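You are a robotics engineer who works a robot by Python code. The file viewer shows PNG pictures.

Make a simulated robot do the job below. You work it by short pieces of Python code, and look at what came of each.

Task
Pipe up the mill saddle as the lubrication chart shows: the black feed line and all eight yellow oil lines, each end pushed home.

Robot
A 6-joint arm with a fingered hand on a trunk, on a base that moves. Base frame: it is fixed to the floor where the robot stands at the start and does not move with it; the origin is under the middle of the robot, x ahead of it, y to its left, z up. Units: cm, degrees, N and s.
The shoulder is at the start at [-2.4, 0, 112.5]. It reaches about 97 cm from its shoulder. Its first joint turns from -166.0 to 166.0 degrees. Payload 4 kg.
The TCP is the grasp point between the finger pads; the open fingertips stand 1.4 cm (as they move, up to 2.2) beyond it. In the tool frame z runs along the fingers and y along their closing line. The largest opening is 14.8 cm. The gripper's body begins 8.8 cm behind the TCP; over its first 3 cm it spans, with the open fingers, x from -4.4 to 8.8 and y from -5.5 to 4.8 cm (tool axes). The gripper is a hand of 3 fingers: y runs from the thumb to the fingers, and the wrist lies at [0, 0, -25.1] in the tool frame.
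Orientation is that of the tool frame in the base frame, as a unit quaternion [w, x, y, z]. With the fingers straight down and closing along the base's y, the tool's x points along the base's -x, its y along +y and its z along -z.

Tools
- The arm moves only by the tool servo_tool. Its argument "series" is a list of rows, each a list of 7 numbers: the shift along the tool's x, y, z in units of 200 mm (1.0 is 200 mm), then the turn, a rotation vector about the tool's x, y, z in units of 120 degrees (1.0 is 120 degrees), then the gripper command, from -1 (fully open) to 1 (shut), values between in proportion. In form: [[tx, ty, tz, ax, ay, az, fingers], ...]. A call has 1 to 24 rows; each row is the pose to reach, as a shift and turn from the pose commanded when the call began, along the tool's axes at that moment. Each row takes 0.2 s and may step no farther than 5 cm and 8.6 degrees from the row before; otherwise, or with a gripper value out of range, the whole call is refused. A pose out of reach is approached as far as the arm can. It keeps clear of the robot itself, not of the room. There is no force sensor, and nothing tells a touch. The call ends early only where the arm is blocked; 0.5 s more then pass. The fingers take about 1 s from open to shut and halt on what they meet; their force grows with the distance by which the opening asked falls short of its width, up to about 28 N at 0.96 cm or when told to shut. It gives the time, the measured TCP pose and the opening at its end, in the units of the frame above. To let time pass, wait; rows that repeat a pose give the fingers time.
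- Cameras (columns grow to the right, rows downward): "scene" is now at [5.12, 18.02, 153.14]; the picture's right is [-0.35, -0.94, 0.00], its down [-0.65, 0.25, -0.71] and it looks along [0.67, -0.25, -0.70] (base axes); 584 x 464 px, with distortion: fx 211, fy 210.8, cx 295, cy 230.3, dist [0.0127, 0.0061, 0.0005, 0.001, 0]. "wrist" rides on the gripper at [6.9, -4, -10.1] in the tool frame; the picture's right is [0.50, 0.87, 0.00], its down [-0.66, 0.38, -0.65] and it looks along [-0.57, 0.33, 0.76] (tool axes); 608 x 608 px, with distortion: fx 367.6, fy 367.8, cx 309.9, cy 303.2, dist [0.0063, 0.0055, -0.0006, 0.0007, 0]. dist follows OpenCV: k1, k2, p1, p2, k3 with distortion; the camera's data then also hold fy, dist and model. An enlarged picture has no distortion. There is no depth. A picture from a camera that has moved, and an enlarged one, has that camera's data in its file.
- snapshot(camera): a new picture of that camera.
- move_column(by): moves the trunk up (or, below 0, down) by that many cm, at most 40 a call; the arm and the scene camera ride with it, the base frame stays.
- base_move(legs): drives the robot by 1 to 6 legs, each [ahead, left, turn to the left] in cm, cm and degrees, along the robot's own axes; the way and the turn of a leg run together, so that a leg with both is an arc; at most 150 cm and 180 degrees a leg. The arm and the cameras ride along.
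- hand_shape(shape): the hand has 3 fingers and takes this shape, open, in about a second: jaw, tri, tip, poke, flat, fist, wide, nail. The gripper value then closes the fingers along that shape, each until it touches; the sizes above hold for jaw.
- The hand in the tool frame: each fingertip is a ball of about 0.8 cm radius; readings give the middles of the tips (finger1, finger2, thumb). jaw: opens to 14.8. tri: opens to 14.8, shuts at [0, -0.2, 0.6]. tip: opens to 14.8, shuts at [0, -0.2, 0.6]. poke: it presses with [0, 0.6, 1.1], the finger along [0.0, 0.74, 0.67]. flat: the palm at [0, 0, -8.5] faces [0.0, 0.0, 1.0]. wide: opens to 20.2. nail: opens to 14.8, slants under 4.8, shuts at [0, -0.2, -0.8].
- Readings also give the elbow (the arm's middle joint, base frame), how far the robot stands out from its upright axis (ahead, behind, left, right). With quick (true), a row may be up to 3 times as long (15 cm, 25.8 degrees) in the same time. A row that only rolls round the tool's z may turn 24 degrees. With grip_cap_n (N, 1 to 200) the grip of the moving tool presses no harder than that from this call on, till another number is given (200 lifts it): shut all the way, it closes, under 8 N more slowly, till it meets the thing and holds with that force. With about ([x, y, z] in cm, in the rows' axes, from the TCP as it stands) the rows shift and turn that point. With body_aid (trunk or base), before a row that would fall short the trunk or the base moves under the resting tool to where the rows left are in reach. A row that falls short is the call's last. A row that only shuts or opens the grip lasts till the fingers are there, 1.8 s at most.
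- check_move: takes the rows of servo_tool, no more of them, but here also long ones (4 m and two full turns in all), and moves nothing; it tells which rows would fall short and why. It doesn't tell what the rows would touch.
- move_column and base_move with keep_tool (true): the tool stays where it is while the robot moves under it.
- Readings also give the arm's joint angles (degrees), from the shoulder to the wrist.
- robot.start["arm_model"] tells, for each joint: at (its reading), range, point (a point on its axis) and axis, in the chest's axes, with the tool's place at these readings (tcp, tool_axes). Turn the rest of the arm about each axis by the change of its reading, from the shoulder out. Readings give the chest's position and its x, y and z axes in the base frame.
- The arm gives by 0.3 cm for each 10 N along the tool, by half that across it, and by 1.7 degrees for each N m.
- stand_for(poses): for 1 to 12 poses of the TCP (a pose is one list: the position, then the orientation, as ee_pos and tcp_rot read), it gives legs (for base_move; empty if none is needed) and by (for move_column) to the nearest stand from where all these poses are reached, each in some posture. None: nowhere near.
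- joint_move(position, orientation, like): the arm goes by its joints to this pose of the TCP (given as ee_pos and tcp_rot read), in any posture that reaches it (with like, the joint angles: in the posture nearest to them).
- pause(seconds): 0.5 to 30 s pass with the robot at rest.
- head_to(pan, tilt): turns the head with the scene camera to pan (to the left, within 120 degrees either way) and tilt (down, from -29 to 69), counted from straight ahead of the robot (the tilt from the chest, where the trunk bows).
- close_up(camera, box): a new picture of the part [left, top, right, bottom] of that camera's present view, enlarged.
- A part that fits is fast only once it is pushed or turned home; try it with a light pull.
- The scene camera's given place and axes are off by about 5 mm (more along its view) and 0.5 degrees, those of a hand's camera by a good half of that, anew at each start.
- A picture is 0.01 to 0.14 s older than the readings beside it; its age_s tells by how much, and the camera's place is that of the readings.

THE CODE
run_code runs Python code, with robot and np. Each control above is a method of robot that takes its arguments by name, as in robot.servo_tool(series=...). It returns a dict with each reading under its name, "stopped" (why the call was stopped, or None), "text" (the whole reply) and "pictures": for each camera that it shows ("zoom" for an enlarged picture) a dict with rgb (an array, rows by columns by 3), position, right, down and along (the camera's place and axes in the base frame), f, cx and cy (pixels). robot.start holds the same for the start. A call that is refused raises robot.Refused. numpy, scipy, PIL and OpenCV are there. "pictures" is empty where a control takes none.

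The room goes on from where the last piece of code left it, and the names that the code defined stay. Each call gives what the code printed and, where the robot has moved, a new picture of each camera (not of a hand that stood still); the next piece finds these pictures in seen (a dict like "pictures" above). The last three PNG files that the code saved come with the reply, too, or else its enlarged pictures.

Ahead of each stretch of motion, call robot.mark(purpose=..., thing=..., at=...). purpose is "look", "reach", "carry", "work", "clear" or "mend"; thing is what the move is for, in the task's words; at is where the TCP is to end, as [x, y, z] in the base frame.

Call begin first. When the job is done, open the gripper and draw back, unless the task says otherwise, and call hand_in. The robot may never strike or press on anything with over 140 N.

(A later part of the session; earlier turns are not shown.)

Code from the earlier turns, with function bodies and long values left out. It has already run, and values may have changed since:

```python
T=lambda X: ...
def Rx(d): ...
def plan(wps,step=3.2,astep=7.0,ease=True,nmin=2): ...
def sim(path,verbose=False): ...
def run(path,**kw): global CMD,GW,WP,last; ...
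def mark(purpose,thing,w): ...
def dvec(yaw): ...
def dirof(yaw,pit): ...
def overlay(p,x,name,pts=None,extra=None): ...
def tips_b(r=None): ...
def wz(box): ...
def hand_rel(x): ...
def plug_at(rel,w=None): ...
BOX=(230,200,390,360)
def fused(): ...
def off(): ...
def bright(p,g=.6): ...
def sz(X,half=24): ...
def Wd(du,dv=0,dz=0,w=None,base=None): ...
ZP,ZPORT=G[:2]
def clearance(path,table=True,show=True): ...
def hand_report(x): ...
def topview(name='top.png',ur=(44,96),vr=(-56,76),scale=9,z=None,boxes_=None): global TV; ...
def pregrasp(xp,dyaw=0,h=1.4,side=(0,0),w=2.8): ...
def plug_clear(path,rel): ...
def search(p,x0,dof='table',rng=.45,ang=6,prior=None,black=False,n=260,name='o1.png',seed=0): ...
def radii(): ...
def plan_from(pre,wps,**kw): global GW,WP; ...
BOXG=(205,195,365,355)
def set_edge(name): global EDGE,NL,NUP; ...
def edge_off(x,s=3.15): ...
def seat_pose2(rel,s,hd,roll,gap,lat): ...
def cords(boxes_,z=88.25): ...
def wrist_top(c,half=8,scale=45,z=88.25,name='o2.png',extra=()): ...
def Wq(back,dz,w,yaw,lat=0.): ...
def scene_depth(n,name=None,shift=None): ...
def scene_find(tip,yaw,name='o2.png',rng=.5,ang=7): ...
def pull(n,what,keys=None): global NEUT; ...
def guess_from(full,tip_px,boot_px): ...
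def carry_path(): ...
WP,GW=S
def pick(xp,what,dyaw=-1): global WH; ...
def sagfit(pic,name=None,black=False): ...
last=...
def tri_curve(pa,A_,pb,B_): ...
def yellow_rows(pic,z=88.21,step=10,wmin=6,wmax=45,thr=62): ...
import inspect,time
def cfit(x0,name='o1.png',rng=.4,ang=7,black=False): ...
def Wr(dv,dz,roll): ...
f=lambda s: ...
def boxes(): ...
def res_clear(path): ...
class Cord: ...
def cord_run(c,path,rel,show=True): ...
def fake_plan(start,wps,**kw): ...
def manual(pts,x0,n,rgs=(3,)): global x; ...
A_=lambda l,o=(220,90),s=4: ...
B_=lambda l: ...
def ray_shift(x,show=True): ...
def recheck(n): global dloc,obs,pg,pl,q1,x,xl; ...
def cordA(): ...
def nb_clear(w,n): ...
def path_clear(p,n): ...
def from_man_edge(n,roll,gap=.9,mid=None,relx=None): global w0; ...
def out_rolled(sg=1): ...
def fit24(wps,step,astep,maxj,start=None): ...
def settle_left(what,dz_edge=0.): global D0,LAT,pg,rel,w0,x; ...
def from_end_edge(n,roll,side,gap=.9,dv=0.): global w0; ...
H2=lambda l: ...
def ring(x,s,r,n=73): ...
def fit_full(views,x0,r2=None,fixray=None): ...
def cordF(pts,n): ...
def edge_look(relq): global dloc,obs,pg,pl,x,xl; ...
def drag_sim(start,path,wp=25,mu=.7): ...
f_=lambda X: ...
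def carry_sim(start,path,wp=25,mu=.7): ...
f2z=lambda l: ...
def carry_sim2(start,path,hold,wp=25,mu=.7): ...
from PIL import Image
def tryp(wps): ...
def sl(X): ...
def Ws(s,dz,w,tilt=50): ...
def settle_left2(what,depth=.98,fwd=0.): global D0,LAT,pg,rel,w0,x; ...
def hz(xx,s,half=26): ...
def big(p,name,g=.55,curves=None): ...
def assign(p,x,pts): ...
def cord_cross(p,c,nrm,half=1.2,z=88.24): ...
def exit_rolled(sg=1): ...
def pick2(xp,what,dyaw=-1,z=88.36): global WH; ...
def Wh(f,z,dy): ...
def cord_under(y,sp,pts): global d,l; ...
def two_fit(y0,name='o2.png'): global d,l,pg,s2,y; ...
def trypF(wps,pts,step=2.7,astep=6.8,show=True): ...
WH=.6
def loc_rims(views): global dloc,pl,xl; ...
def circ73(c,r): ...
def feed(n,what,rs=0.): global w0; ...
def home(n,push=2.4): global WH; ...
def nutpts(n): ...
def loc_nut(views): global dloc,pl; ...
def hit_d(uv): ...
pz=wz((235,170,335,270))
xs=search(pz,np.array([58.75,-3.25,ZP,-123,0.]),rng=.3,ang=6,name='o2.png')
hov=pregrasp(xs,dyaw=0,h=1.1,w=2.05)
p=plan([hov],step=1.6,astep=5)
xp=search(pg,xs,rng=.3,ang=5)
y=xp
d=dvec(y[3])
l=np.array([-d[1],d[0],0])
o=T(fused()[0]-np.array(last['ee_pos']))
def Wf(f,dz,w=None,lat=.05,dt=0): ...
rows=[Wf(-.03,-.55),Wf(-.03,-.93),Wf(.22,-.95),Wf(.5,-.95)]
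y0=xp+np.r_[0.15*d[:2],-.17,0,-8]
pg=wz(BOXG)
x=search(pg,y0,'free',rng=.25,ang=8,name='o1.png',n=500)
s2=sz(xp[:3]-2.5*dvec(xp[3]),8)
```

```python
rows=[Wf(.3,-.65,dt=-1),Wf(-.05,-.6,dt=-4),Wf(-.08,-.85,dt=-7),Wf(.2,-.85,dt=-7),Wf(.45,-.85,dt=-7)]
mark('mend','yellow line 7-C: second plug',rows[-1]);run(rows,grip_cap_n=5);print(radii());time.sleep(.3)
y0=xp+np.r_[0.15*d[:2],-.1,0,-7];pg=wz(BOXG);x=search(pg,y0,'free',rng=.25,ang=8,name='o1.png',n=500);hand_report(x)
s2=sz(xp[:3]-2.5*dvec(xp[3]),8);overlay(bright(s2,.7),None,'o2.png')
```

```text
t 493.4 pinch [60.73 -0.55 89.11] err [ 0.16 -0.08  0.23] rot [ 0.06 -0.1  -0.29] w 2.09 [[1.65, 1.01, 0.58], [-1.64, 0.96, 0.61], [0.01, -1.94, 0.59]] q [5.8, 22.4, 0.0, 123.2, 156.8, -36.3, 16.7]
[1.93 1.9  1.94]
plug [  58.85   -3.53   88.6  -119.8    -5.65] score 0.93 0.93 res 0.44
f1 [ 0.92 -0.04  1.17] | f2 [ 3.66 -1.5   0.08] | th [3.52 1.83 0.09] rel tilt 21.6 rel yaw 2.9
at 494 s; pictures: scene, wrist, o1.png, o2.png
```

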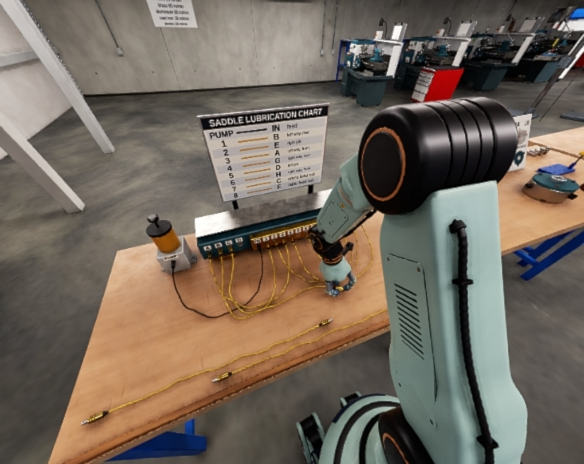

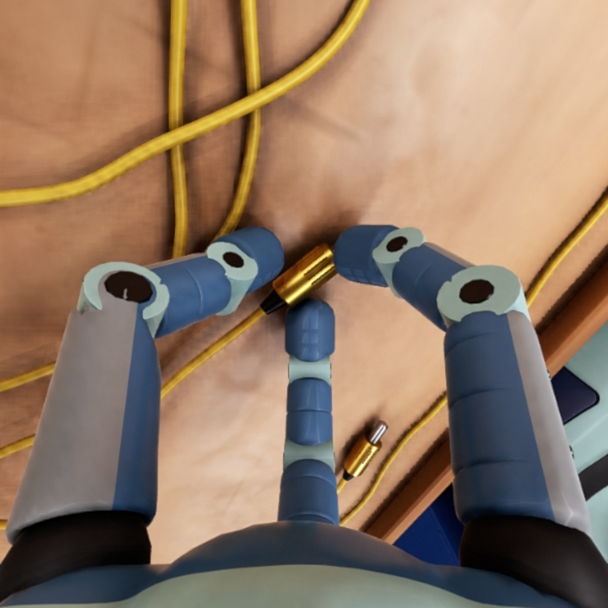

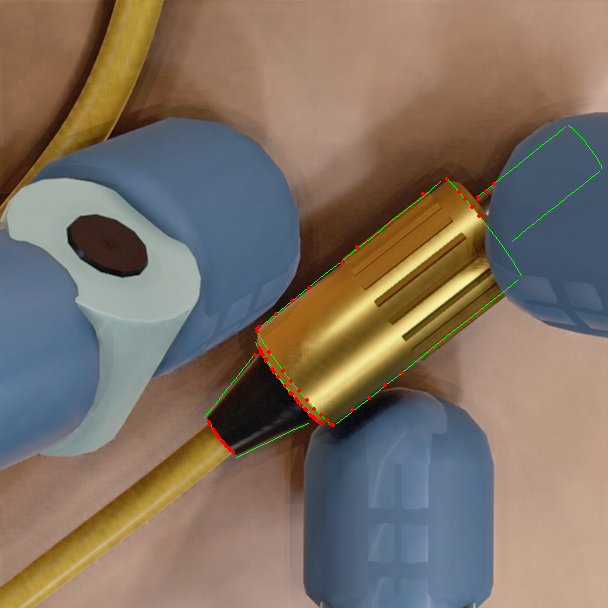

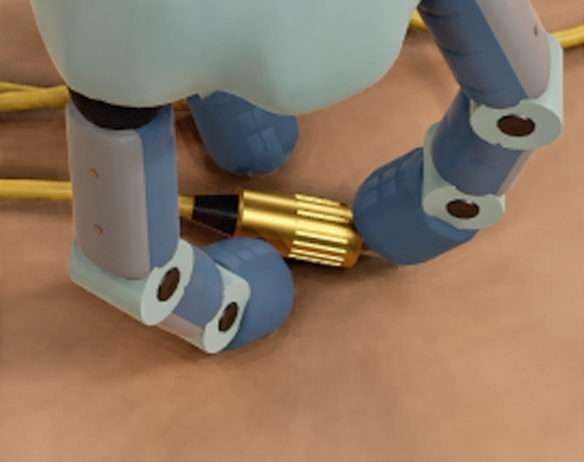

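```python
w0=np.r_[WP,GW];d=dvec(-120);l=np.array([-d[1],d[0],0])
# top finger: now 0.75 cm behind the tip when the plug lies flat, 2.71 ahead of the grasp point; at w=1.7, tilt 19 it is 2.39 ahead
back=-(1.6-.75)+.32
def Wg(f,dz,w,lat=-.15,dt=3): w_=Wd(*(f*d+lat*l+[0,0,dz]),w=w);w_[4]+=dt;w_[3]+=1.5;return w_
rows=[Wg(0,.55,2.05,-.05,1),Wg(back*.7,.95,1.7),Wg(back,.55,1.7)]
run(rows,grip_cap_n=5);print(radii());time.sleep(.2)
pg=wz(BOXG);xp=search(pg,np.r_[x[:2],ZP,x[3],0],rng=.3,ang=5);y=xp;d=dvec(y[3]);l=np.array([-d[1],d[0],0]);o=T(fused()[0]-np.array(last['ee_pos']));print([sl(t+o).tolist() for t in tips_b()],off().round(2))
```

```text
t 494.9 pinch [60.74 -0.05 89.49] err [ 0.05 -0.12  0.06] rot [-0.19 -0.19  0.08] w 1.97 [[1.22, 0.7, 0.53], [-1.23, 0.7, 0.42], [0.0, -1.58, 0.49]] q [3.4, 22.7, 0.0, 122.5, 153.4, -39.1, 19.9]
[1.41 1.42 1.58]
plug [  58.89   -3.45   88.63 -118.3    -0.01] score 0.74 0.71 res 0.71
[[1.7, -0.13, 90.24], [3.8, -1.26, 89.64], [3.73, 1.33, 89.56]] [-0.   -0.1   0.04]
at 495 s; pictures: scene, wrist, o1.png
```

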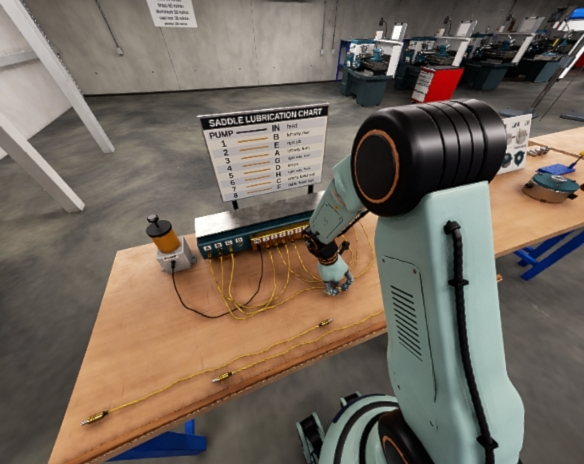

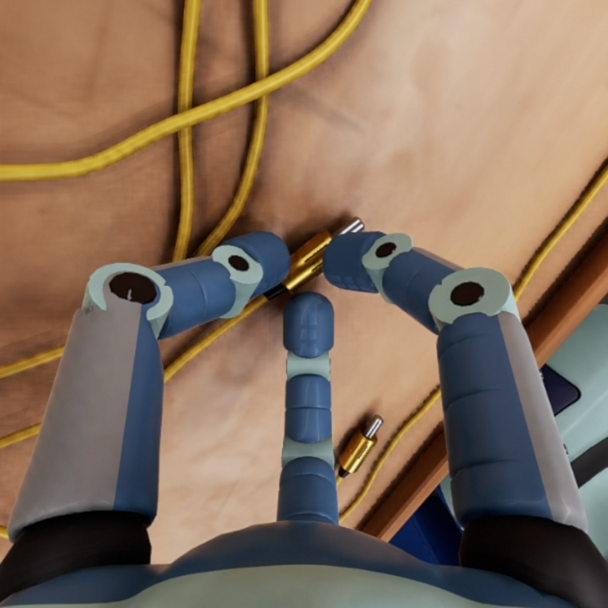

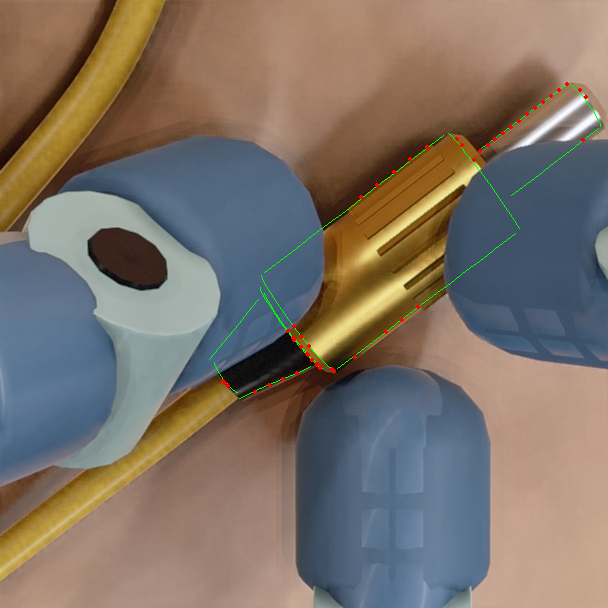

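```python
w0=np.r_[WP,GW]
rows=[Wf(0,-.35),Wf(0,-.55),Wf(.08,-.57),Wf(.27,-.57),Wf(.45,-.57)]
run(rows,grip_cap_n=5);print(radii());time.sleep(.3)
y0=xp+np.r_[0.15*d[:2],-.1,0,-7];pg=wz(BOXG);x=search(pg,y0,'free',rng=.25,ang=8,name='o1.png',n=500);hand_report(x)
s2=sz(xp[:3]-2.5*dvec(xp[3]),8);overlay(bright(s2,.7),None,'o2.png')
```

```text
t 496.4 pinch [60.51 -0.43 88.98] err [-0.01 -0.08  0.12] rot [-0.26 -0.28  0.1 ] w 1.57 [[2.1, 1.21, 0.85], [-1.37, 0.77, 0.58], [-0.03, -1.59, 0.52]] q [3.8, 23.2, 0.0, 122.8, 152.7, -38.4, 20.3]
[2.42 1.57 1.59]
plug [  58.92   -3.96   88.11 -112.94   -9.67] score 0.85 0.86 res 0.6
f1 [ 0.95 -0.31  1.54] | f2 [ 4.06 -1.26  0.22] | th [3.74 1.44 0.26] rel tilt 28.9 rel yaw 7.7
at 496 s; pictures: scene, wrist, o1.png, o2.png
```

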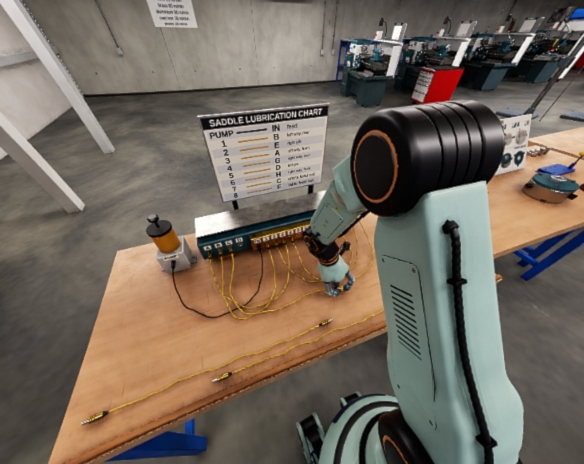

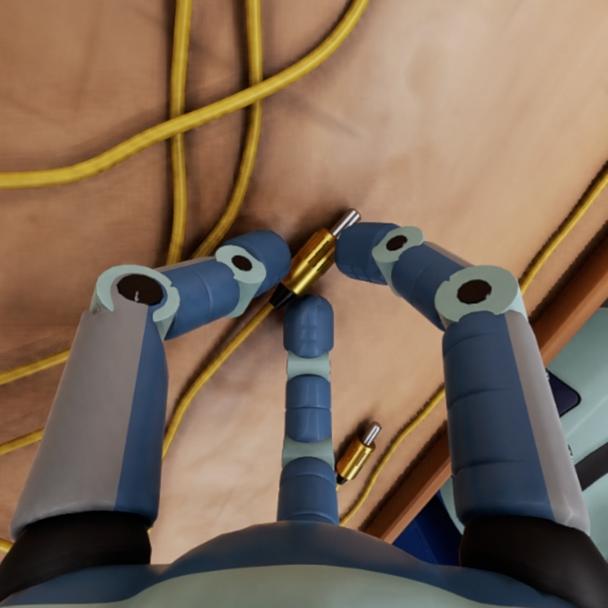

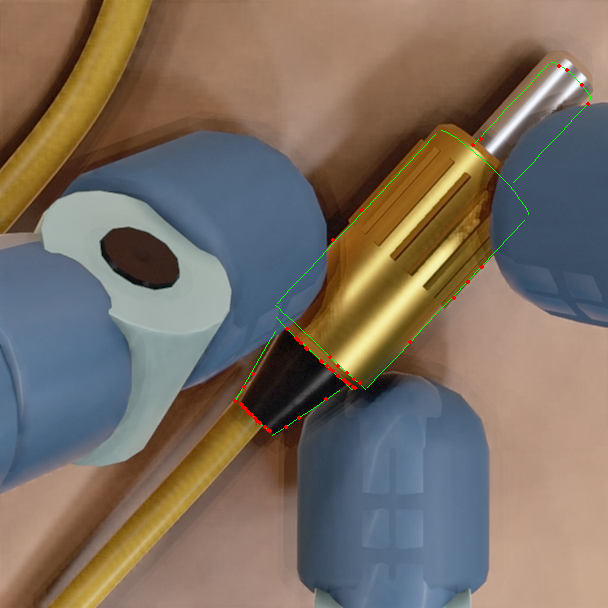

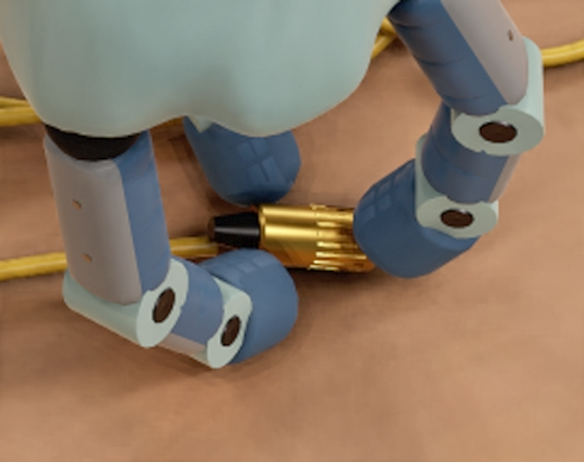

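```python
y0=np.array([58.9,-3.95,88.33,-113,-15.]);yw=search(pg,y0,'free',rng=.25,ang=5,name='o1.png',n=700);hand_report(yw)
ys=search(s2,yw,'free',rng=.25,ang=4,name='o2.png',n=500)
pz=wz((255,190,375,310));big(pz,'o3.png',.6)
```

```text
plug [  59.12   -4.1    88.34 -110.98   -8.29] score 0.96 1.0 res 0.37
f1 [ 0.95 -0.52  1.33] | f2 [ 4.12 -1.35  0.08] | th [3.7  1.33 0.13] rel tilt 27.6 rel yaw 9.7
plug [  59.25   -3.94   88.35 -109.8    -7.45] score 0.76 0.76 res 0.56
at 496 s; pictures: o1.png, o2.png, o3.png
```

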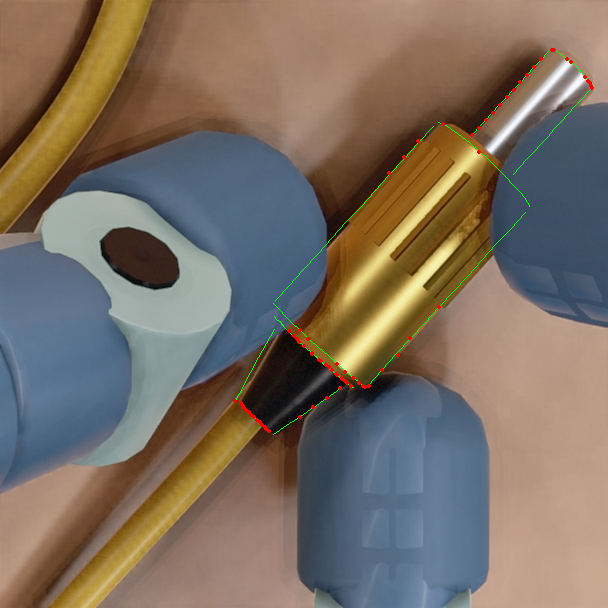

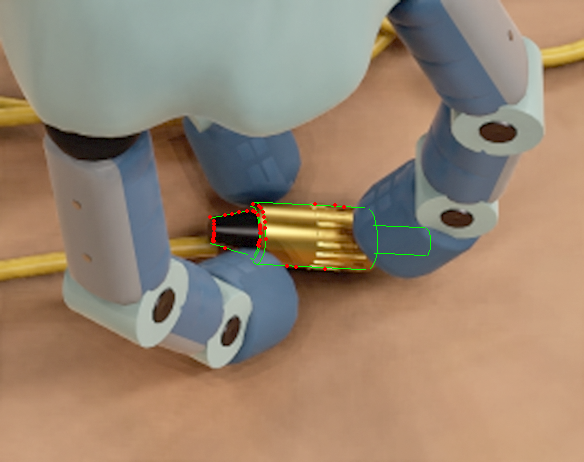

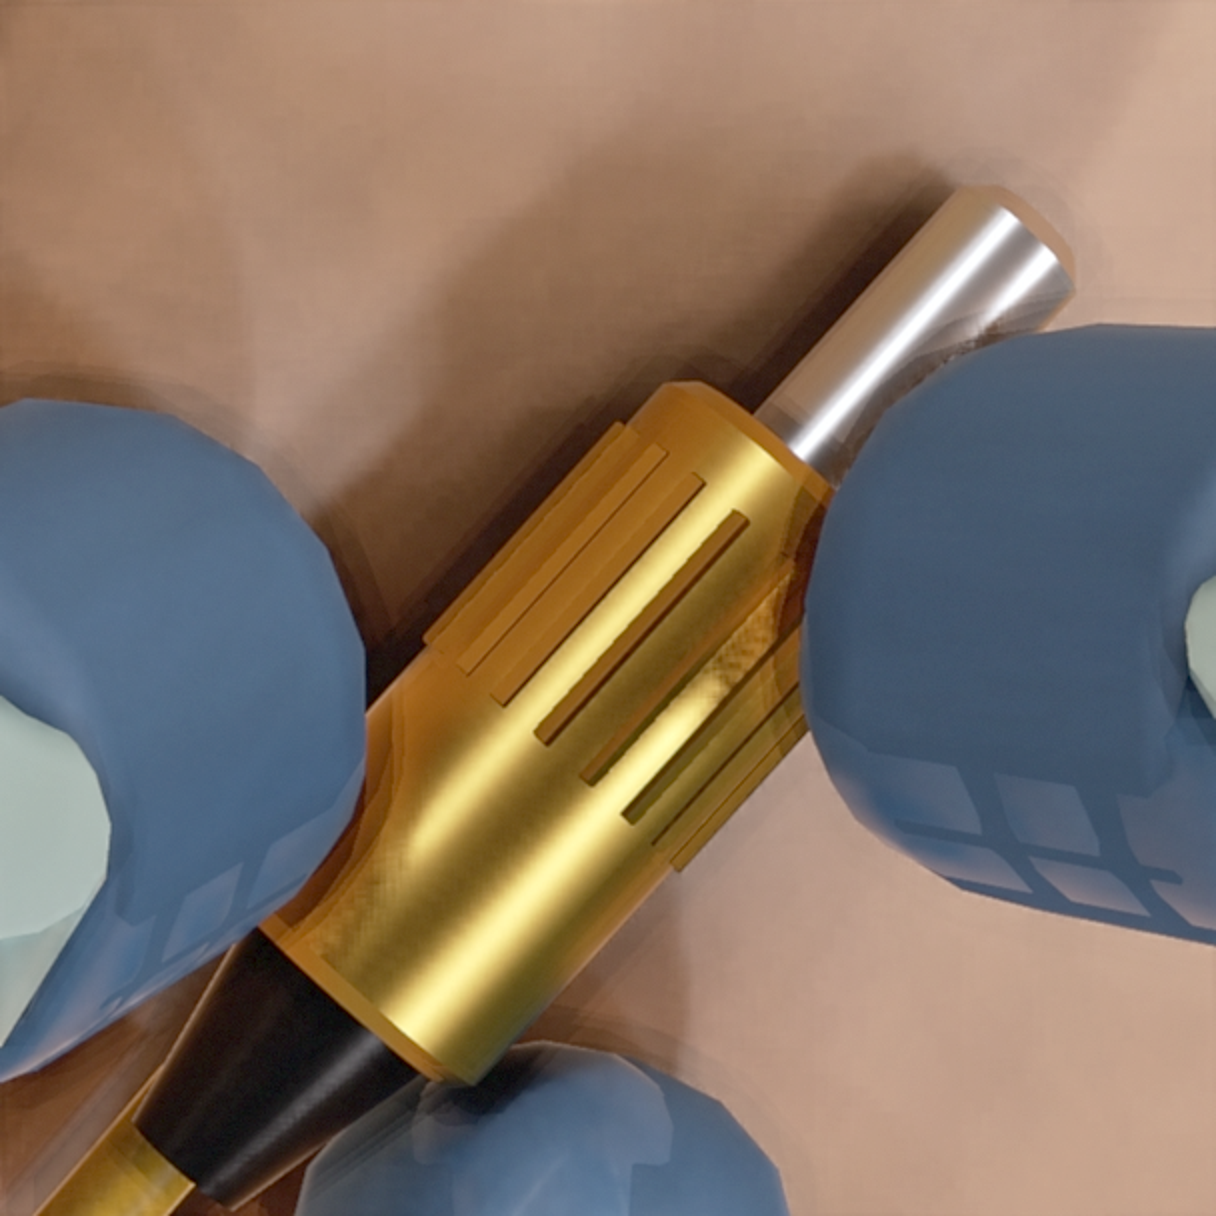

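```python
TILT=48.;APIN=3.25;xs=np.array([59.15,-4.0,ZP,-113,0.]);hov=pregrasp(xs,dyaw=0,h=1.3,w=2.5);a=np.r_[WP,GW]
pre=np.array([a+[0,0,.45,0,2,0,.7]]);p=plan_from(pre,[hov],step=1.5,astep=7.5);print(sim(p));mark('mend','yellow line 7-C: second plug',hov)
run(p,grip_cap_n=5);time.sleep(.3);pg=wz(BOXG);xp=search(pg,xs,rng=.4,ang=7)
```

```text
{'n': 7, 'err': np.float64(0.0), 'maxstep': np.float64(5.4), 'j6': (-64, -41), 'j4': 122, 'end': array([ -9.,  34.,   0., 115., 134., -64.,  38.])}
t 498.2 pinch [60.38 -1.12 89.95] err [-0.04 -0.11  0.02] rot [-0.19 -0.   -0.39] w 2.42 [[1.69, 1.0, 0.59], [-1.74, 1.01, 0.58], [0.03, -1.98, 0.61]] q [-9.0, 34.4, 0.0, 114.6, 134.0, -63.7, 38.7]
plug [  59.24   -4.21   88.63 -106.02    0.  ] score 1.02 1.03 res 0.68
at 498 s; pictures: scene, wrist, o1.png
```

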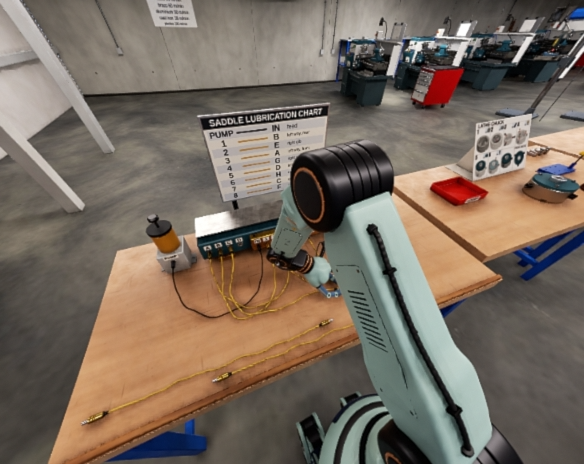

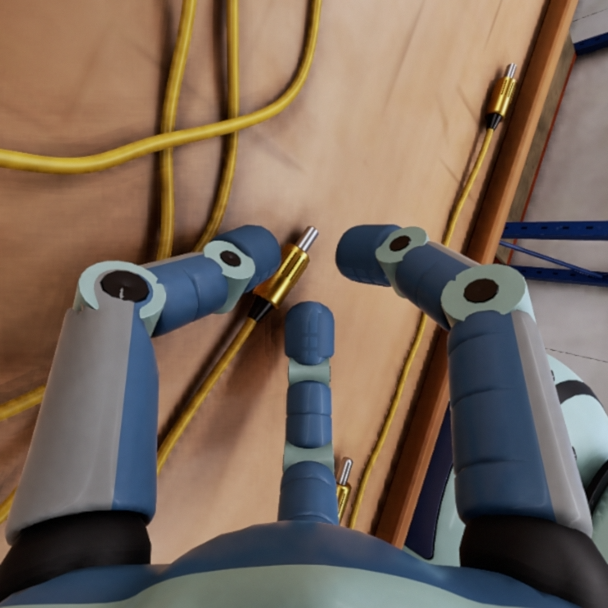

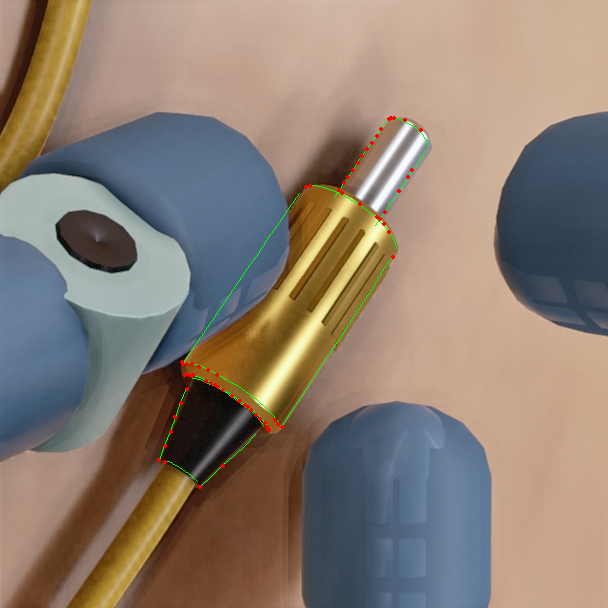

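```python
pick2(xp,'yellow line 7-C: second plug',dyaw=-.5,z=88.42);time.sleep(.2)
pg=wz(BOXG);x=cfit(xp,rng=.3,ang=5,name='o2.png');pA=pg
w0=np.r_[WP,WH];run([Wd(0,0,.12),Wd(0,0,.24),Wd(0,0,.34)],grip_cap_n=5);print(radii(),tips_b().round(2).tolist());time.sleep(.3)
pg=wz(BOXG);x=cfit(x,rng=.2,ang=4)
```

```text
t 499.6 pinch [60.14 -1.06 88.67] err [-0.02 -0.02  0.25] rot [-0.33 -0.33  0.06] w 1.57 [[0.78, 0.45, 0.28], [-1.17, 0.82, 0.47], [-0.05, -1.22, 0.39]] q [-10.5, 34.7, 0.0, 118.7, 127.7, -59.7, 41.3]
radii [0.9  1.43 1.22] [[59.85, -2.01, 90.18], [58.86, -0.82, 88.93], [61.12, -1.39, 88.96]]
plug [  59.42   -4.21   88.74 -101.45   -0.16] score 0.94 0.94 res 0.58
centred [  59.36   -4.23   88.66 -101.45   -0.16]
f1 [2.29 0.05 1.52] | f2 [ 3.25 -1.16  0.27] | th [3.14 1.16 0.28] rel tilt 48.4 rel yaw 5.0
t 500.5 pinch [60.17 -0.99 88.71] err [ 0.02  0.05 -0.05] rot [-0.18 -0.05 -0.08] w 1.48 [[0.7, 0.4, 0.26], [-1.16, 0.69, 0.51], [0.02, -1.36, 0.57]] q [-10.4, 34.4, 0.0, 118.9, 127.9, -59.7, 40.9]
[0.81 1.35 1.36] [[59.91, -1.86, 90.17], [59.01, -0.77, 88.91], [61.26, -1.49, 88.87]]
plug [  59.32   -4.18   88.66 -103.99   -0.75] score 0.95 0.94 res 0.57
centred [  59.39   -4.16   88.75 -103.99   -0.75]
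f1 [ 2.37 -0.04  1.39] | f2 [ 3.2  -1.18  0.12] | th [3.05 1.18 0.08] rel tilt 48.9 rel yaw 2.6
at 501 s; pictures: scene, wrist, o2.png, o1.png
```

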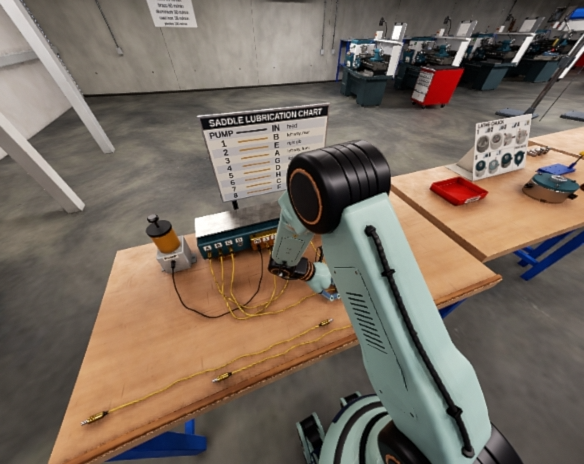

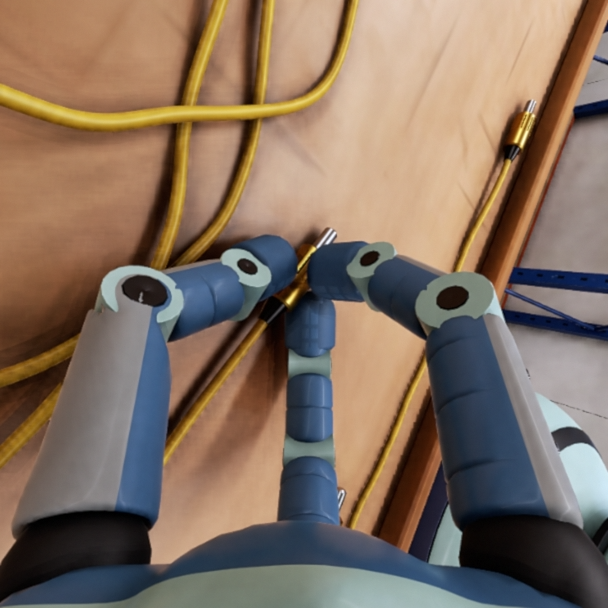

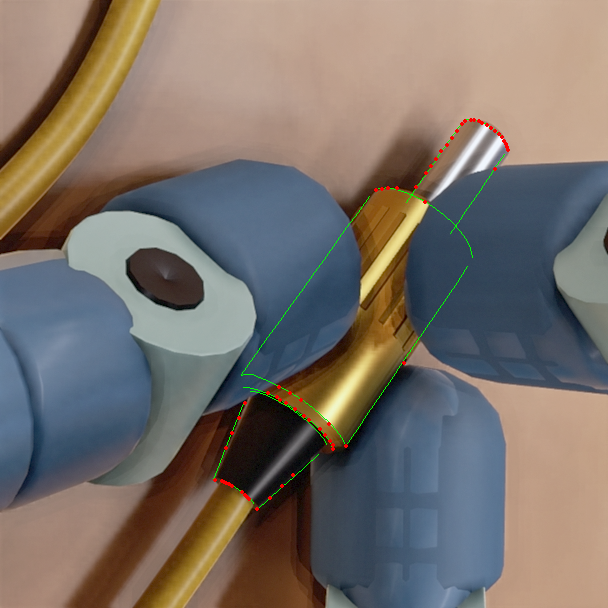

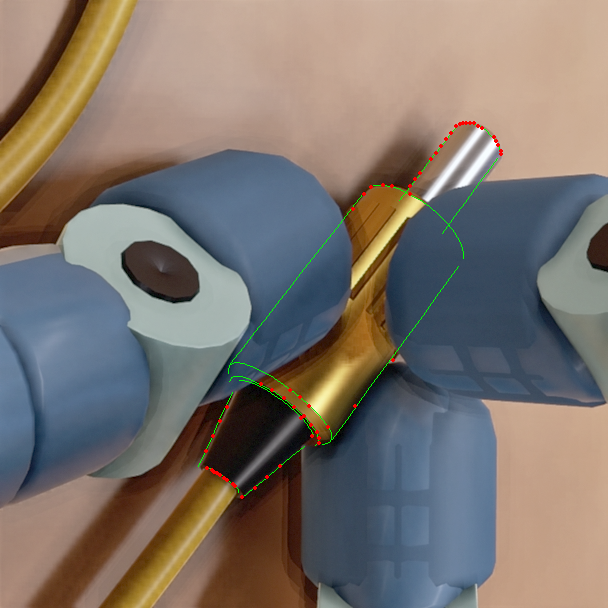

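```python
relq=hand_rel(x);w0=np.r_[WP,WH];r3=Wd(.5,.1,1.7);r3[3]+=3;r3[4]+=1
mark('carry','yellow line 7-C: second plug',r3);run([Wd(0,0,.3),Wd(.1,0,.9),r3],grip_cap_n=5);print(radii());time.sleep(.3)
pg=wz(BOXG);x=cfit(plug_at(relq),rng=.25,ang=6);print(hand_rel(x),relq)
topview('top.png',ur=(50,92),vr=(-20,50),scale=14)
```

```text
t 501.6 pinch [60.56 -1.14 90.52] err [-0.1  -0.2   0.06] rot [ 0.12 -0.1   0.09] w 1.46 [[0.92, 0.4, 0.46], [-1.16, 0.69, 0.51], [0.02, -1.36, 0.57]] q [-11.2, 32.2, 0.0, 119.8, 126.4, -60.7, 39.2]
[1.   1.35 1.36]
plug [  59.79   -4.33   90.32 -101.82    1.07] score 1.01 1.0 res 0.53
centred [  59.9    -4.28   90.47 -101.82    1.07]
f1 [2.   0.08 1.56] | f2 [ 3.12 -1.19  0.3 ] | th [3.01 1.18 0.26] rel tilt 47.8 rel yaw 1.6
(array([1.156, 0.489, 2.995]), array([0.596, 0.312, 0.74 ])) (array([1.209, 0.435, 2.929]), array([0.591, 0.289, 0.753]))
at 502 s; pictures: scene, wrist, o1.png, top.png
```

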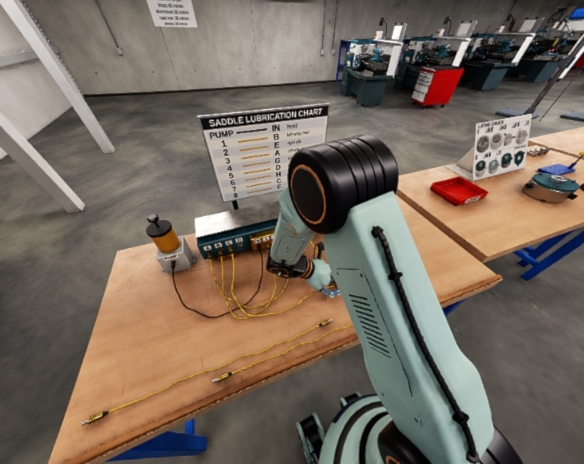

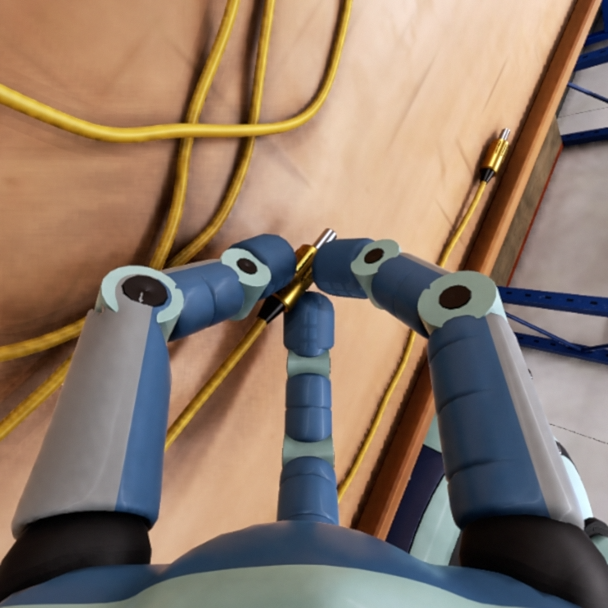

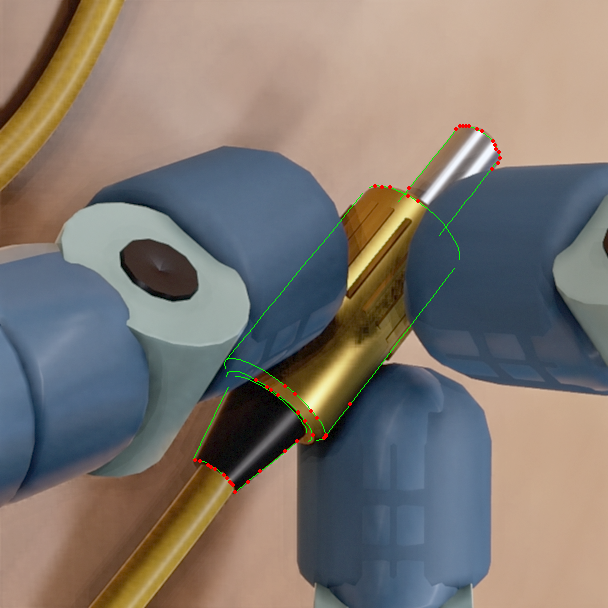

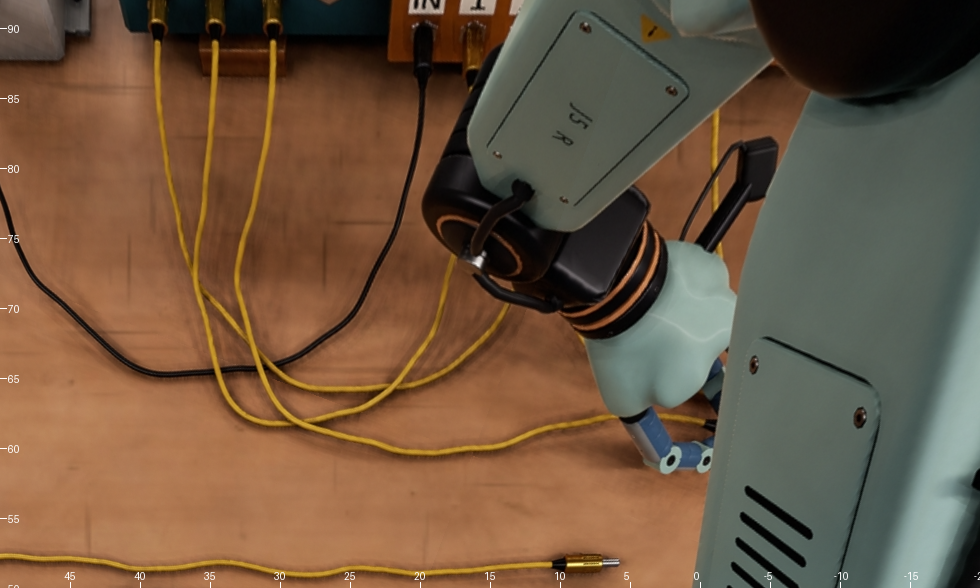

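```python
relq=hand_rel(x);set_edge('left');wsL=seat_pose2(relq,-2.1,0,-35,.45,-.05);print(wsL.round(2))
pts0=[[59.9,-4.3,90.45],[60.9,.4,90.35],[62,5,89],[61.5,10,88.3],[60,17,88.25],[60,23,88.25],[62,29,88.7],[66,31.5,89],[72,32,89.4],[78,31,92]]
st=np.r_[WP,WH]
def evalp(wps,n,pts,step=3.0,astep=7.,maxj=16):
    p=fit24(wps,step,astep,maxj);p[:,6]=WH;c=cordF(pts,n) if n else Cord(pts);xx=plug_at(relq,st);d=dirof(xx[3],xx[4]);c.step(xx[:3]-3.2*d,d);o_=cord_run(c,p,relq,False)
    print(sim(p),'\n yaw',o_[:,5].round().astype(int).tolist(),'\n fwd',o_[:,7].round().astype(int).tolist(),'pitch',o_[:,6].min().round());clearance(p[2:]);res_clear(p);plug_clear(p[2:],relq);return p
for wps in([st+[2.2,.2,2.2,14,1,0,0],[71,3,96.5,-55,50,0,1],[81,23,102.3,-20,50,-4,1],wsL+[-3.8,-1,1.6,-2,0,9,0],wsL],
           [st+[2.5,.2,2.2,14,1,0,0],[72,2,96.5,-58,50,0,1],[81.5,21,102.3,-24,50,-4,1],wsL+[-3.8,-1,1.6,-2,0,9,0],wsL]):
    p=evalp(wps,'C',pts0)
```

```text
[ 90.4   40.54 101.67  -1.96  48.91 -35.     1.  ]
{'n': 24, 'err': np.float64(0.0), 'maxstep': np.float64(8.9), 'j6': (-61, -40), 'j4': 128, 'end': array([-41.,  50.,   0.,  65., 107., -61., -53.])} 
 yaw [-8, -1, 4, 6, 6, 3, 2, 1, 3, 6, 9, 11, 12, 14, 15, 15, 15, 14, 13, 10, 5, -3, -9, -11] 
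 fwd [14, 4, -5, -11, -13, -12, -11, -10, -8, -6, -5, -5, -5, -5, -5, -5, -5, -5, -5, -5, -5, -5, -6, -7] pitch -72.0
clear {'slab': (0.66, 'th', 21)}
reservoir (1.04, 'f1', 23)
plug clear (np.float64(0.51), 'slab', 21)
{'n': 24, 'err': np.float64(0.0), 'maxstep': np.float64(8.6), 'j6': (-61, -42), 'j4': 125, 'end': array([-41.,  50.,   0.,  65., 107., -61., -53.])} 
 yaw [-8, 0, 7, 10, 7, 5, 3, 2, 4, 7, 9, 11, 12, 14, 14, 15, 15, 14, 12, 10, 5, -3, -9, -10] 
 fwd [14, 4, -7, -14, -13, -12, -12, -11, -9, -7, -6, -5, -5, -5, -5, -5, -5, -5, -5, -5, -5, -5, -6, -6] pitch -72.0
clear {'slab': (0.66, 'th', 21)}
reservoir (1.04, 'f1', 23)
plug clear (np.float64(0.51), 'slab', 21)
at 502 s; pictures: none, as the robot has not moved
```

```python
wps=[st+[2.2,.2,2.2,14,1,0,0],[71,3,96.5,-55,50,0,1],[81,23,102.3,-20,50,-4,1],wsL+[-3.8,-1,1.6,-2,0,9,0],wsL];p=fit24(wps,3.,7.,16);p[:,6]=WH
mark('carry','yellow line 7-C: second plug',p[-1]);run(p,grip_cap_n=5);print(radii());time.sleep(.5)
pg=wz(BOX);x=cfit(plug_at(relq));print(edge_off(x),edge_off(x,1.4),hand_rel(x))
```

```text
t 506.9 pinch [ 90.34  40.47 101.78] err [-0.06 -0.08  0.11] rot [-0.07 -0.03 -0.1 ] w 0.96 [[1.08, 0.59, 0.63], [-1.14, 0.61, 0.57], [-0.01, -1.19, 0.55]] q [-41.6, 49.8, 0.0, 65.4, 106.7, -60.9, -53.2]
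[1.23 1.29 1.19]
plug [ 93.58  40.89 101.57   3.74  -1.35] score 0.38 0.36 res 0.47
centred [ 93.79  40.38 101.37   3.74  -1.35]
f1 [ 1.94 -0.06  1.93] | f2 [ 3.39 -1.05  0.58] | th [3.15 1.06 0.65] rel tilt 46.7 rel yaw 5.5
(0.16, -0.33) (0.18, -0.2) (array([1.114, 0.359, 3.416]), array([0.639, 0.258, 0.724]))
at 507 s; pictures: scene, wrist, o1.png
```

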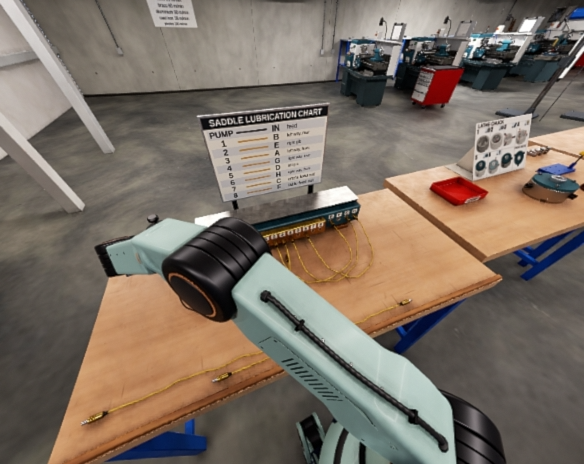

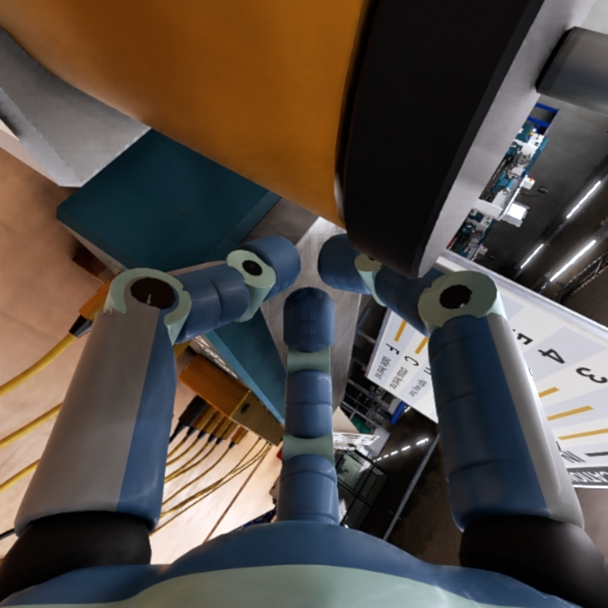

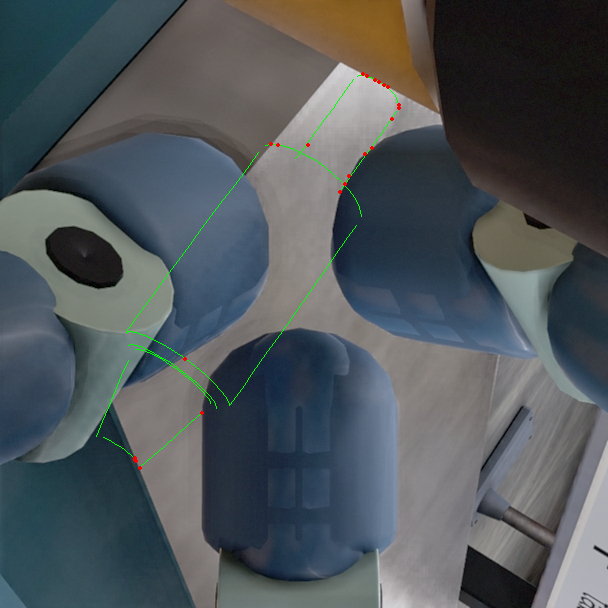

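```python
topview('top.png',ur=(44,96),vr=(-40,60),scale=10)
pf=wz((0,300,300,600));Image.fromarray(bright(pf)['rgb']).save('b.png')
```

```text
at 507 s; pictures: top.png, b.png
```

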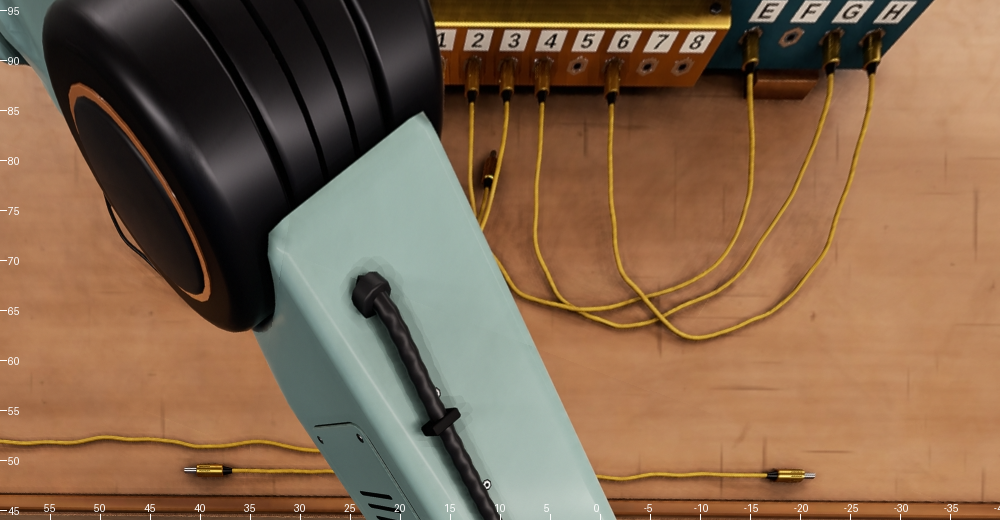

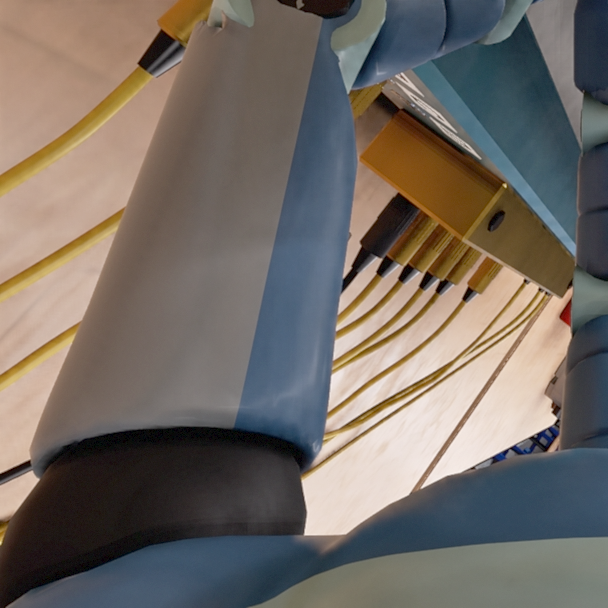

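```python
s3=sz(np.array([75,11,89.]),26);Image.fromarray(bright(s3,.75)['rgb']).resize((1168,928),Image.BICUBIC).save('a.png')
s4=sz(np.array([78.5,11,88.7]),10);Image.fromarray(bright(s4,.6)['rgb']).resize((1168,928),Image.BICUBIC).save('b.png')
```

```text
at 507 s; pictures: a.png, b.png
```

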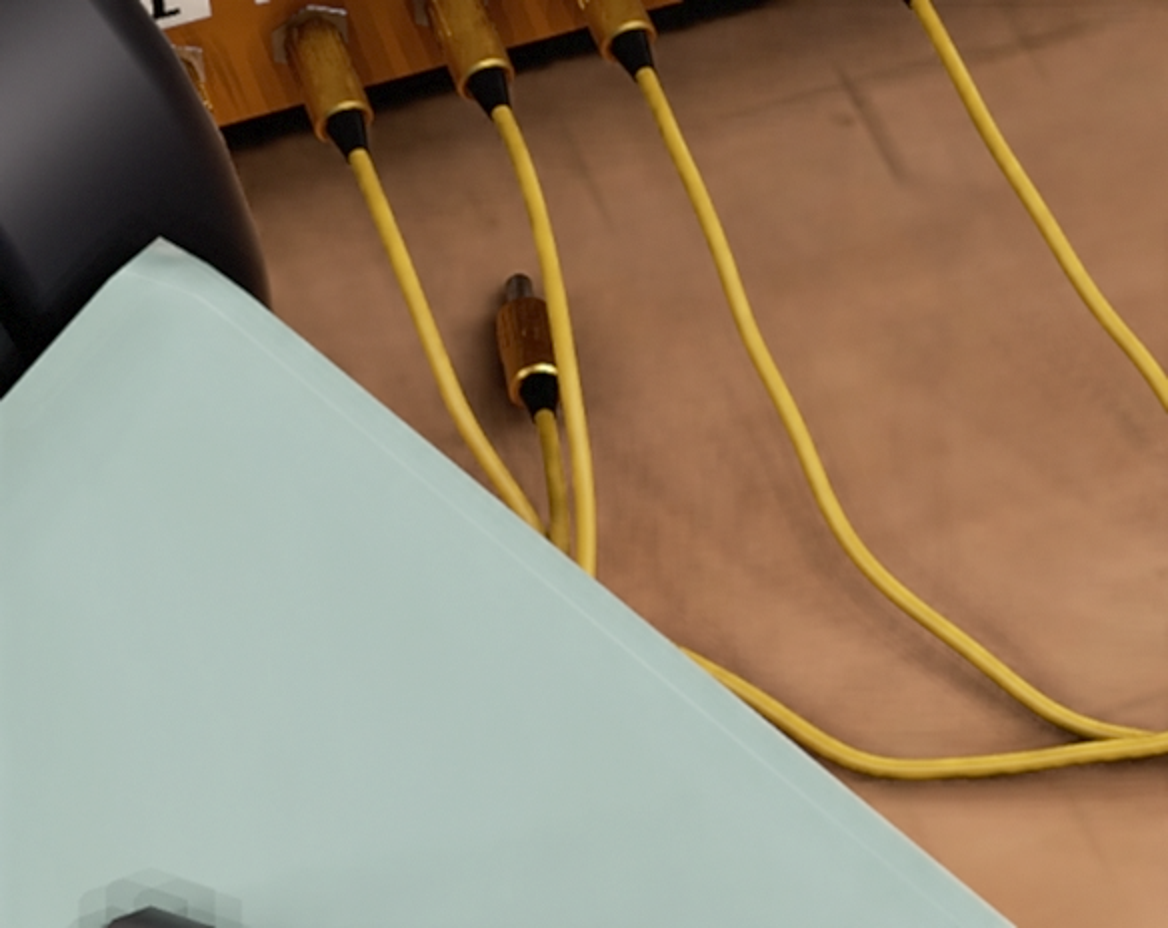

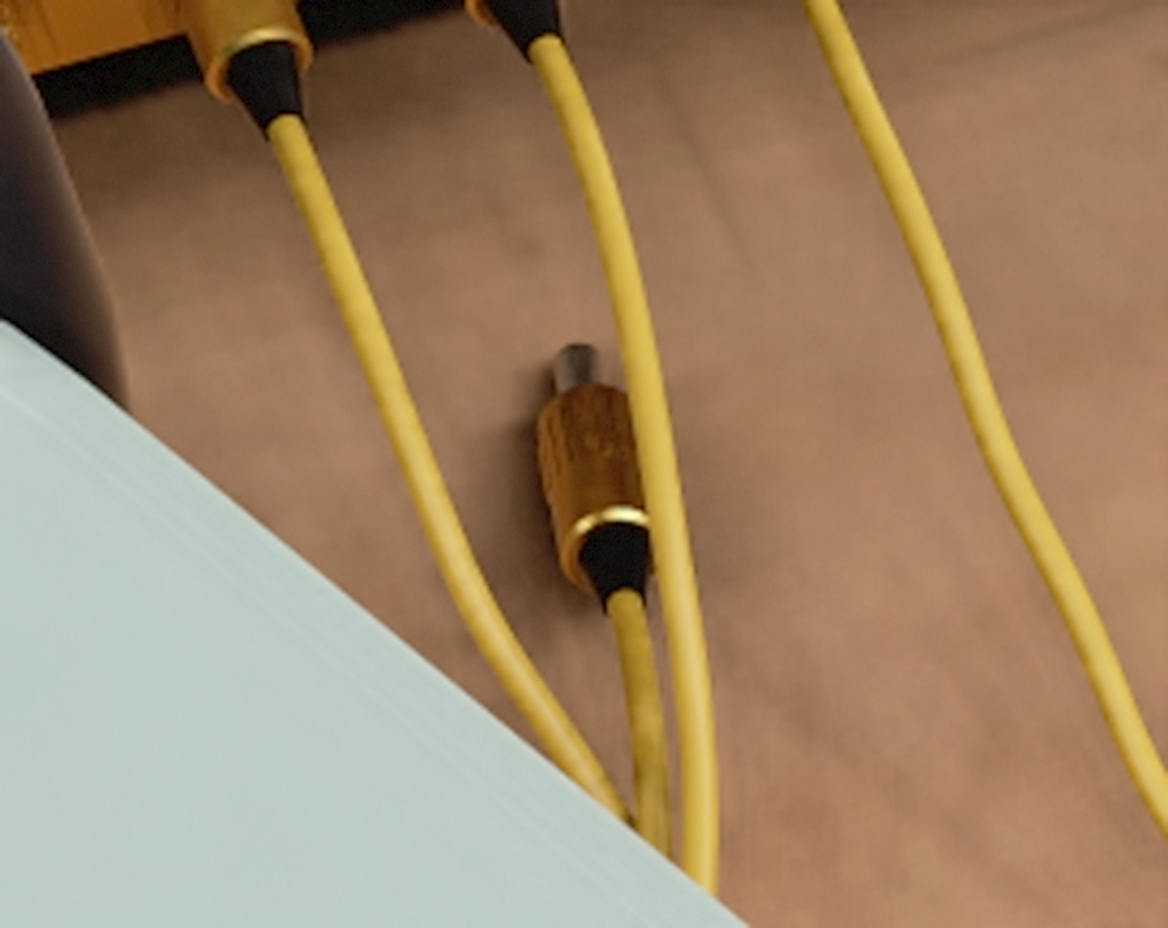

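```python
hov=np.array([66.5,14.5,95.5,-25,45,0,2.4]);a=np.r_[WP,GW];m1=a+[-4.5,-1.6,1.4,-1,0,10,.3];m2=np.array([76,26,101,-14,47,-6,2.])
p=fit24([m1,m2,hov],3.6,7.5,16);print(sim(p));clearance(p);res_clear(p);path_clear(p,'2')
mark('mend','yellow line 7-C: take the dropped plug out by its cord',hov);run(p,grip_cap_n=5);time.sleep(.4)
pf=wz((0,0,608,608));Image.fromarray(bright(pf,.8)['rgb']).resize((1216,1216),Image.BICUBIC).save('a.png');topview('top.png',ur=(50,92),vr=(-10,45),scale=18)
```

```text
{'n': 13, 'err': np.float64(0.0), 'maxstep': np.float64(10.2), 'j6': (-59, -38), 'j4': 142, 'end': array([-26.,  14.,   0., 142.,  68., -39.,  36.])}
clear {'slab': (0.73, 'th', 0)}
reservoir (1.85, 'f1', 0)
neighbours {}
t 510.0 pinch [66.41 14.27 95.43] err [-0.09 -0.23 -0.07] rot [ 0.05 -0.02  0.1 ] w 2.37 [[1.68, 1.0, 0.57], [-1.68, 0.91, 0.62], [-0.02, -1.85, 0.56]] q [-25.4, 13.8, 0.0, 142.9, 67.0, -39.1, 36.7]
at 510 s; pictures: scene, wrist, a.png, top.png
```

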